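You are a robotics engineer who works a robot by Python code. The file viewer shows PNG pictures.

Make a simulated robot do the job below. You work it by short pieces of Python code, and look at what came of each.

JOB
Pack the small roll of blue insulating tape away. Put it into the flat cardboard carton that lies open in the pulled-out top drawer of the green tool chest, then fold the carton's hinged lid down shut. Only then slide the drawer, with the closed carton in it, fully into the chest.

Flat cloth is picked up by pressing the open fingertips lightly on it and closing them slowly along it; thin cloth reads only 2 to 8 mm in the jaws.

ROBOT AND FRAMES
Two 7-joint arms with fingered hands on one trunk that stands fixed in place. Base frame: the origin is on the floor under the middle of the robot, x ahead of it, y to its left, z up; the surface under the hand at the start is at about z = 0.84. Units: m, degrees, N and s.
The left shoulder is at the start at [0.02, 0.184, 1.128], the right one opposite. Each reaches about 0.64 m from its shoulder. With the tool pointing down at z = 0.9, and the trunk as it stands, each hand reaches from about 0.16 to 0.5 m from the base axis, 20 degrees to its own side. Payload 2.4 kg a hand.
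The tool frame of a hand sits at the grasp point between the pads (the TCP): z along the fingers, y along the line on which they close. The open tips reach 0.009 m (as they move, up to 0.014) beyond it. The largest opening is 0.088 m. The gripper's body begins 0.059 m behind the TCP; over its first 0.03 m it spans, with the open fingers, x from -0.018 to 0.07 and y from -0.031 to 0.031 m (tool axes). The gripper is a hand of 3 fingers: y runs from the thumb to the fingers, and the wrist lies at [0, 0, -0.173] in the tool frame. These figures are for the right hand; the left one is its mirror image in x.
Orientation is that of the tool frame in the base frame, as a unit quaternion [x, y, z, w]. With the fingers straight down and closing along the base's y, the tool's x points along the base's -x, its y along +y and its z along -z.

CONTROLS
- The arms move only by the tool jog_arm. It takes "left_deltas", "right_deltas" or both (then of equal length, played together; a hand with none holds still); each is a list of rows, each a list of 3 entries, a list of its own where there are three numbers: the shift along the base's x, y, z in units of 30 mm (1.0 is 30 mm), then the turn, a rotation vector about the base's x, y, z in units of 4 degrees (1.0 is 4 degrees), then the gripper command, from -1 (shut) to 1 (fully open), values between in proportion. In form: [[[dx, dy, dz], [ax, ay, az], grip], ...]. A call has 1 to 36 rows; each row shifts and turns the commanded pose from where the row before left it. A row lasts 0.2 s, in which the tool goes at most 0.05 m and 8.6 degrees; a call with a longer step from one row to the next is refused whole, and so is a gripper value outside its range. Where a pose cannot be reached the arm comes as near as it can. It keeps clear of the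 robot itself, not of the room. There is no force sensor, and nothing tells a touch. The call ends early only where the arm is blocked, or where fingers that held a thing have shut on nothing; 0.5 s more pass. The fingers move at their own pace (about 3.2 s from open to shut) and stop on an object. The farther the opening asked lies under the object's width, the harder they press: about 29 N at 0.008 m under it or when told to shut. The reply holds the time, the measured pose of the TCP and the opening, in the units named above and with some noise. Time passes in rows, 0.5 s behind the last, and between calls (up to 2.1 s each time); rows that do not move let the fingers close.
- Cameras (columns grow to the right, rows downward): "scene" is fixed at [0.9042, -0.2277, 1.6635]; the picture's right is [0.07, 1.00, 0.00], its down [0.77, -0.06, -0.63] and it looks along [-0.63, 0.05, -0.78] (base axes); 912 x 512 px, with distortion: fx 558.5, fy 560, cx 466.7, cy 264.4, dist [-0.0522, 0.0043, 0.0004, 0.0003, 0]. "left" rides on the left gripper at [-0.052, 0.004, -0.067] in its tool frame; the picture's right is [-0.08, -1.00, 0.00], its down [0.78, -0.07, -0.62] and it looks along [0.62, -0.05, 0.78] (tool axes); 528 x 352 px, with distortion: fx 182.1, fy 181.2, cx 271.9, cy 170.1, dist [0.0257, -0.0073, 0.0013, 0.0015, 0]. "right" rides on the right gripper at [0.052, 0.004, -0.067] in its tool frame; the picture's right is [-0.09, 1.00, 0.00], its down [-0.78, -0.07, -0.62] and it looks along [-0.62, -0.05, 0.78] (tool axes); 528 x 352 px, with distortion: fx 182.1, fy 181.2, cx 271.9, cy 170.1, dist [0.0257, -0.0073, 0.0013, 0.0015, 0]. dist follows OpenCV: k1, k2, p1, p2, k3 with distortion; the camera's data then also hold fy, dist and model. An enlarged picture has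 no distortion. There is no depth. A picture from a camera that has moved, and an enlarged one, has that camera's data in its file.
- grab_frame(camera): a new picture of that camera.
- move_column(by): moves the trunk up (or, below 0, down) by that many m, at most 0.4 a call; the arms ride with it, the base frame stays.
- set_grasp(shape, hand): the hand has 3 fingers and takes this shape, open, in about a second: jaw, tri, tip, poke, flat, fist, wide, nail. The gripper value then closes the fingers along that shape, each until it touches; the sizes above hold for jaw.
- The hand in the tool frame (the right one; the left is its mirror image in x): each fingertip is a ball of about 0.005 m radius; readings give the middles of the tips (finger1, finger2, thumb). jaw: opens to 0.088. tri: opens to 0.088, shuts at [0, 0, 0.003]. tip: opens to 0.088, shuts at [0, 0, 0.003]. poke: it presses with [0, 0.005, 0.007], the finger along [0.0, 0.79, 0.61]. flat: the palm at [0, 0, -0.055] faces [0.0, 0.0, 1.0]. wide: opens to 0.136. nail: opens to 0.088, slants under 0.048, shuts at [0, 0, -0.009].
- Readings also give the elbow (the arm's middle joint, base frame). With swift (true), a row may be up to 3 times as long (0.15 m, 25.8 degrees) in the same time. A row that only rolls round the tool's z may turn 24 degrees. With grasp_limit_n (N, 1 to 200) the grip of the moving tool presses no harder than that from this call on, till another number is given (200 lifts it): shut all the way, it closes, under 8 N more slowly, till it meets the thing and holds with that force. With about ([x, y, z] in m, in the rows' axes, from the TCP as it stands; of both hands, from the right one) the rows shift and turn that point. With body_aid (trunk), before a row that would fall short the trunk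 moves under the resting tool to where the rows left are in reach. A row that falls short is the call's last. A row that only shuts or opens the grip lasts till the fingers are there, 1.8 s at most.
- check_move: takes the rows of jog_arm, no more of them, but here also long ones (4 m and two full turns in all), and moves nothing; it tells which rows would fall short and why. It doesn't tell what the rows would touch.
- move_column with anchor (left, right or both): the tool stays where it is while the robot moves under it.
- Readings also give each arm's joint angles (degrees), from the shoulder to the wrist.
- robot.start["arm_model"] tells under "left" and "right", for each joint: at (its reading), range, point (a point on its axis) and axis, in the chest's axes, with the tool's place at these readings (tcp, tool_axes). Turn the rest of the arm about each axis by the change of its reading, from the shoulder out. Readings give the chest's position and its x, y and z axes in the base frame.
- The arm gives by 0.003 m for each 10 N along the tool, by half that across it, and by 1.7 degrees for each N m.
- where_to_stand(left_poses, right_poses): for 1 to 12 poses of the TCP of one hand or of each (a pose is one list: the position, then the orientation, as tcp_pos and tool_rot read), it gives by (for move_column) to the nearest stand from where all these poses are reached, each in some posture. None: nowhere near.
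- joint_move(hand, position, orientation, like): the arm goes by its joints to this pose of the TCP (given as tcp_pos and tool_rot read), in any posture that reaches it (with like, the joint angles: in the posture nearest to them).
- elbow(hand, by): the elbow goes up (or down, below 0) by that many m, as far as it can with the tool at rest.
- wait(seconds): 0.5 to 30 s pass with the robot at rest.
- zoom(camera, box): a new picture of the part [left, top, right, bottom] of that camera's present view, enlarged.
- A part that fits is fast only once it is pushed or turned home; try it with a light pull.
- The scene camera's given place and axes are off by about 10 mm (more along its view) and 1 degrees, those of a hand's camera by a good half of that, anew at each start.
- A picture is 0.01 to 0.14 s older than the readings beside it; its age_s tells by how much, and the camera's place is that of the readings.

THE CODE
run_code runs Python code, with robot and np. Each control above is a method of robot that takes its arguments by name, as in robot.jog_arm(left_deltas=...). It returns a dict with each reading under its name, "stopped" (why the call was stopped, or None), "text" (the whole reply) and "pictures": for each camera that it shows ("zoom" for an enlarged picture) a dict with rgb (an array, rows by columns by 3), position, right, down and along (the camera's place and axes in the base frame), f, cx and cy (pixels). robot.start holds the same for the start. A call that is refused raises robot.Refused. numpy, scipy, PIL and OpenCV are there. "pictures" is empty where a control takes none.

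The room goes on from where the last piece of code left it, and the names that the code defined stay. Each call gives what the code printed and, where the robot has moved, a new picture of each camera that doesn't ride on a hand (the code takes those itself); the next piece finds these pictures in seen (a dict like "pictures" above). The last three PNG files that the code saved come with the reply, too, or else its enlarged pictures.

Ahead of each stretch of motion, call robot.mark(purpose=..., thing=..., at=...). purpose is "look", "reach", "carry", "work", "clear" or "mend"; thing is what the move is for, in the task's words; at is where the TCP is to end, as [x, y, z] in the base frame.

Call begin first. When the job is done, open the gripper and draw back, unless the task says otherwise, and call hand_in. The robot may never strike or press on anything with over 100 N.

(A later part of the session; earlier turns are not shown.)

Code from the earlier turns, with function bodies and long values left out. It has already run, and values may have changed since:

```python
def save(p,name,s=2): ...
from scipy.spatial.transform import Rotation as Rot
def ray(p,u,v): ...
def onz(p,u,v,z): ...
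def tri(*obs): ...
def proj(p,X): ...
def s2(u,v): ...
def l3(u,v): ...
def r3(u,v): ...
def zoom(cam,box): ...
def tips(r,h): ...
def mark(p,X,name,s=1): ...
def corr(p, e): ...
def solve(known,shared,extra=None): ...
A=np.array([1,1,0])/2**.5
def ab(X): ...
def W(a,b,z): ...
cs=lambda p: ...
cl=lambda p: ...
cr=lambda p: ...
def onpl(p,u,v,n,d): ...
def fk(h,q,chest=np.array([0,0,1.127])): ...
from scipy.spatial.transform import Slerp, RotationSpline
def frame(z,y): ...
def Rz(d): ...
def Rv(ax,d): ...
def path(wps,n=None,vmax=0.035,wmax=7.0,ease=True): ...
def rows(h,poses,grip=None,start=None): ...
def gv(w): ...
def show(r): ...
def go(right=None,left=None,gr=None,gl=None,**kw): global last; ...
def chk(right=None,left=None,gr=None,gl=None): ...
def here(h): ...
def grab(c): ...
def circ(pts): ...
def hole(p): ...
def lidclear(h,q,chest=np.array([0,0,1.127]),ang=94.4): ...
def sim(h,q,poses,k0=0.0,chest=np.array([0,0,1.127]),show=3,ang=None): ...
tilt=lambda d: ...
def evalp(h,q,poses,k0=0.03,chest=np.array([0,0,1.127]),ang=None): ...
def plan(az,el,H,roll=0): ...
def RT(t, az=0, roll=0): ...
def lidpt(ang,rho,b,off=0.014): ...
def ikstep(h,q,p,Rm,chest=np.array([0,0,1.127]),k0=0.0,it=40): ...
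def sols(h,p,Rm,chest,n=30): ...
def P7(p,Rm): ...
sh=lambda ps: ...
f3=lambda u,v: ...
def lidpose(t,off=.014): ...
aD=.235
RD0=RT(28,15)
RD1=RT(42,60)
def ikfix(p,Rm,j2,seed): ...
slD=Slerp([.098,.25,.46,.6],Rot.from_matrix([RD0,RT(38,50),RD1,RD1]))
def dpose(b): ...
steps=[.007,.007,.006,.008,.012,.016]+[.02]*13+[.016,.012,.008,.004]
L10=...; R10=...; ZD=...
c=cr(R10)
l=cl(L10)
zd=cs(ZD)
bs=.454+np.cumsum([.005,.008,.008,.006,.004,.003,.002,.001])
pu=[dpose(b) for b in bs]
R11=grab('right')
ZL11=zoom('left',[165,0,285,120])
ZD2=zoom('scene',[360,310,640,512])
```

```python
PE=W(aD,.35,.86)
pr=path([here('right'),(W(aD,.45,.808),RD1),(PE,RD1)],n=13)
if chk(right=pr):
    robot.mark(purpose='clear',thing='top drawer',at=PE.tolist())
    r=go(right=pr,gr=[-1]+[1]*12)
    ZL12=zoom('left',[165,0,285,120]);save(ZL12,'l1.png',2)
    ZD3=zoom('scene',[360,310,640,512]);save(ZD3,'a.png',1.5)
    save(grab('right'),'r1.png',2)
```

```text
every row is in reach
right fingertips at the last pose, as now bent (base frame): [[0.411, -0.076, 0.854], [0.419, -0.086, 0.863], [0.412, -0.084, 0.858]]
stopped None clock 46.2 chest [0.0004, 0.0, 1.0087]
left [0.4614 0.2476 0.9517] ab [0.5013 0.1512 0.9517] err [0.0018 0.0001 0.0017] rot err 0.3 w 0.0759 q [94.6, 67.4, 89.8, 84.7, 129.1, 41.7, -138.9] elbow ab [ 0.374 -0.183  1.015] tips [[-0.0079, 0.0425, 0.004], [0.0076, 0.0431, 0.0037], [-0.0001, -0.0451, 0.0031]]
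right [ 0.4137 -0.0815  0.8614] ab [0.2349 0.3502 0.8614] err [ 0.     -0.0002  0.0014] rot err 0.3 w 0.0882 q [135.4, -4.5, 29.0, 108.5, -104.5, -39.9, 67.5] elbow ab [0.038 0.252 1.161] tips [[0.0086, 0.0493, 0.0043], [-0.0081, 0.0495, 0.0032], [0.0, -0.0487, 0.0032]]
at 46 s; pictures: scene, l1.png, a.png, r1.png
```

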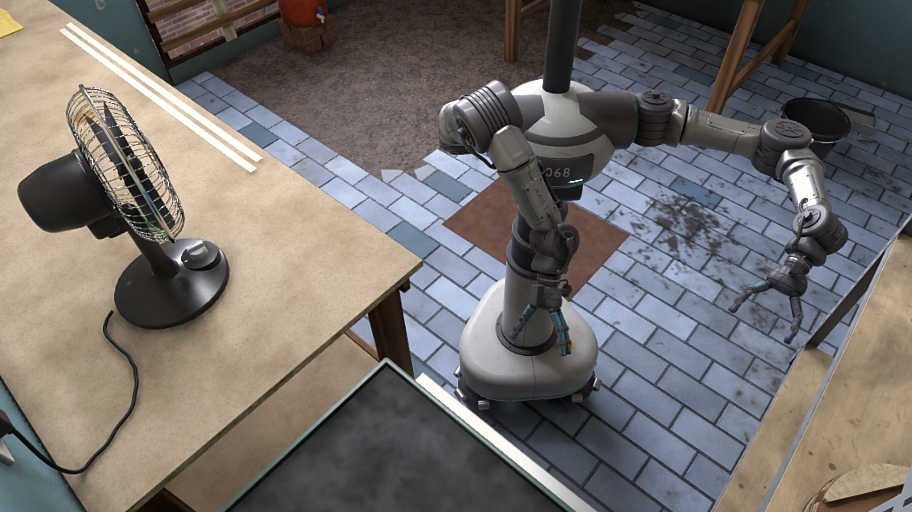

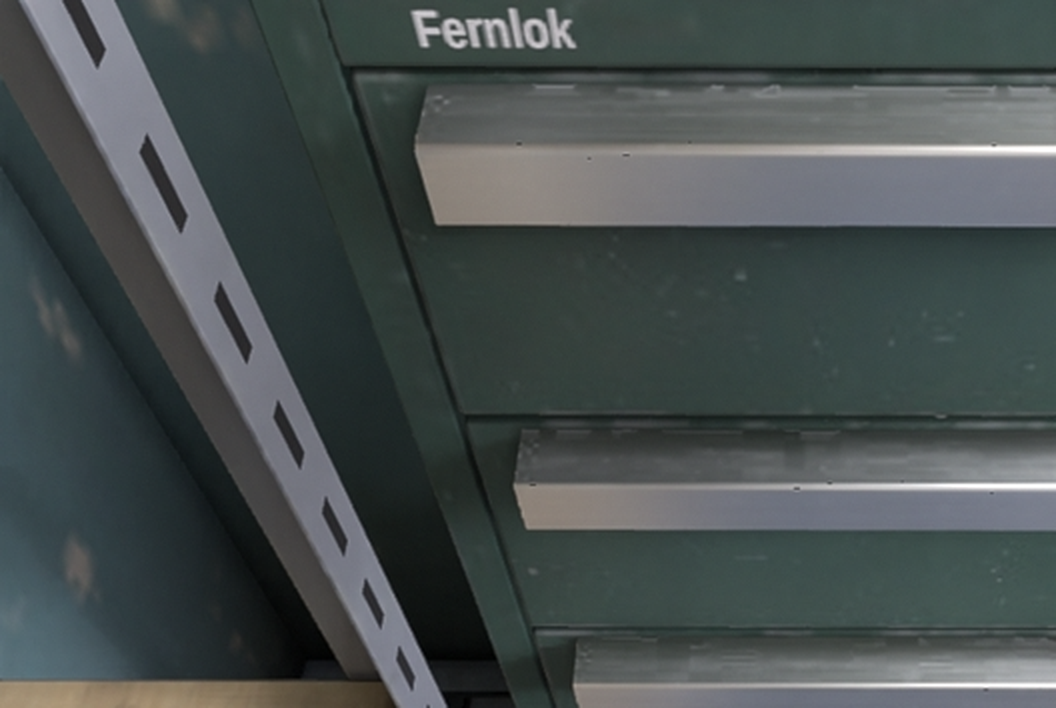

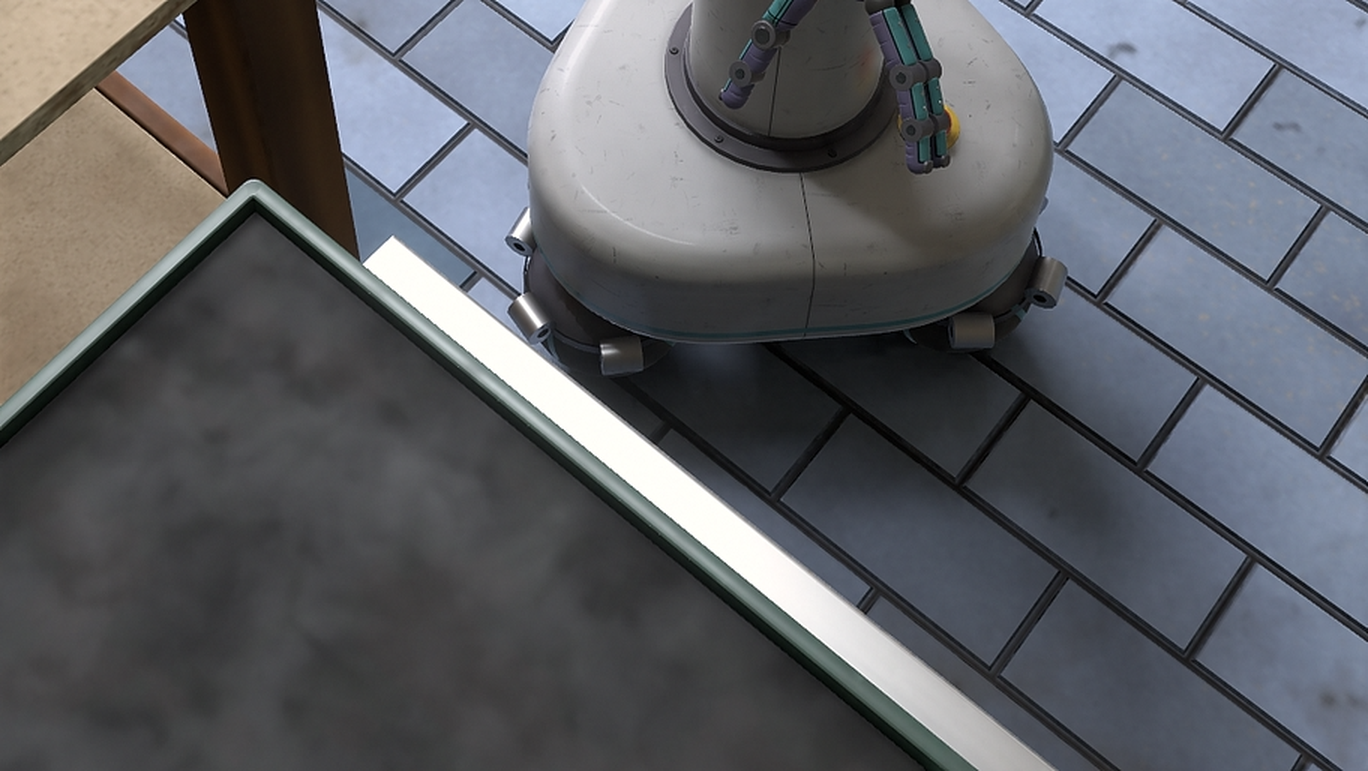

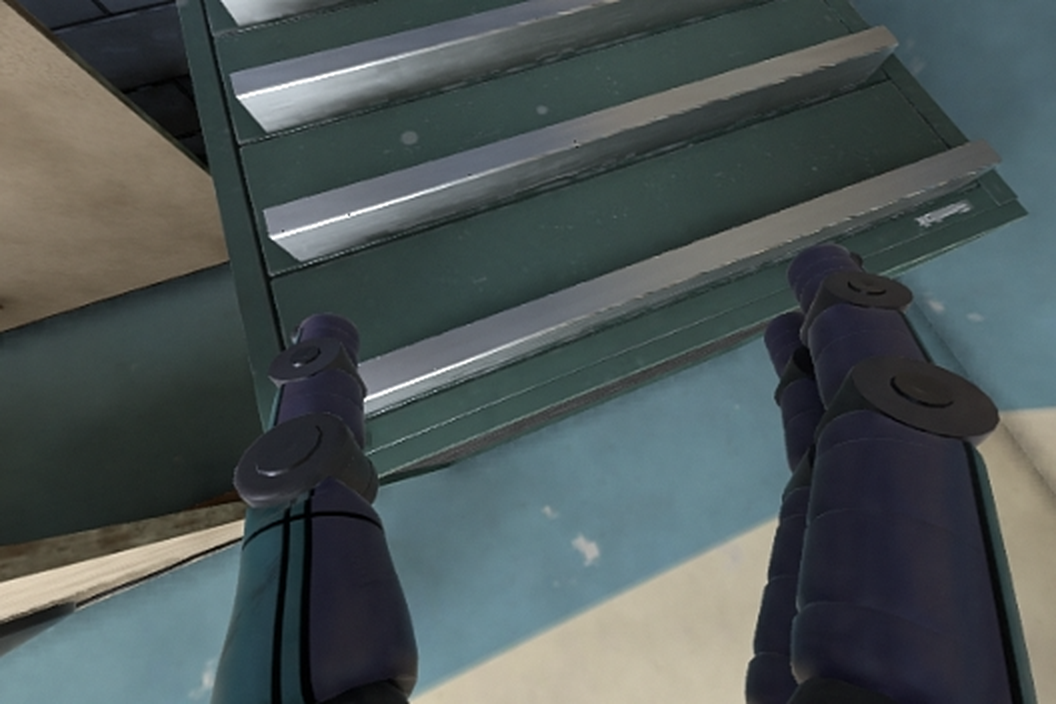

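Request:
hand_in()

```text
Handed in.
```

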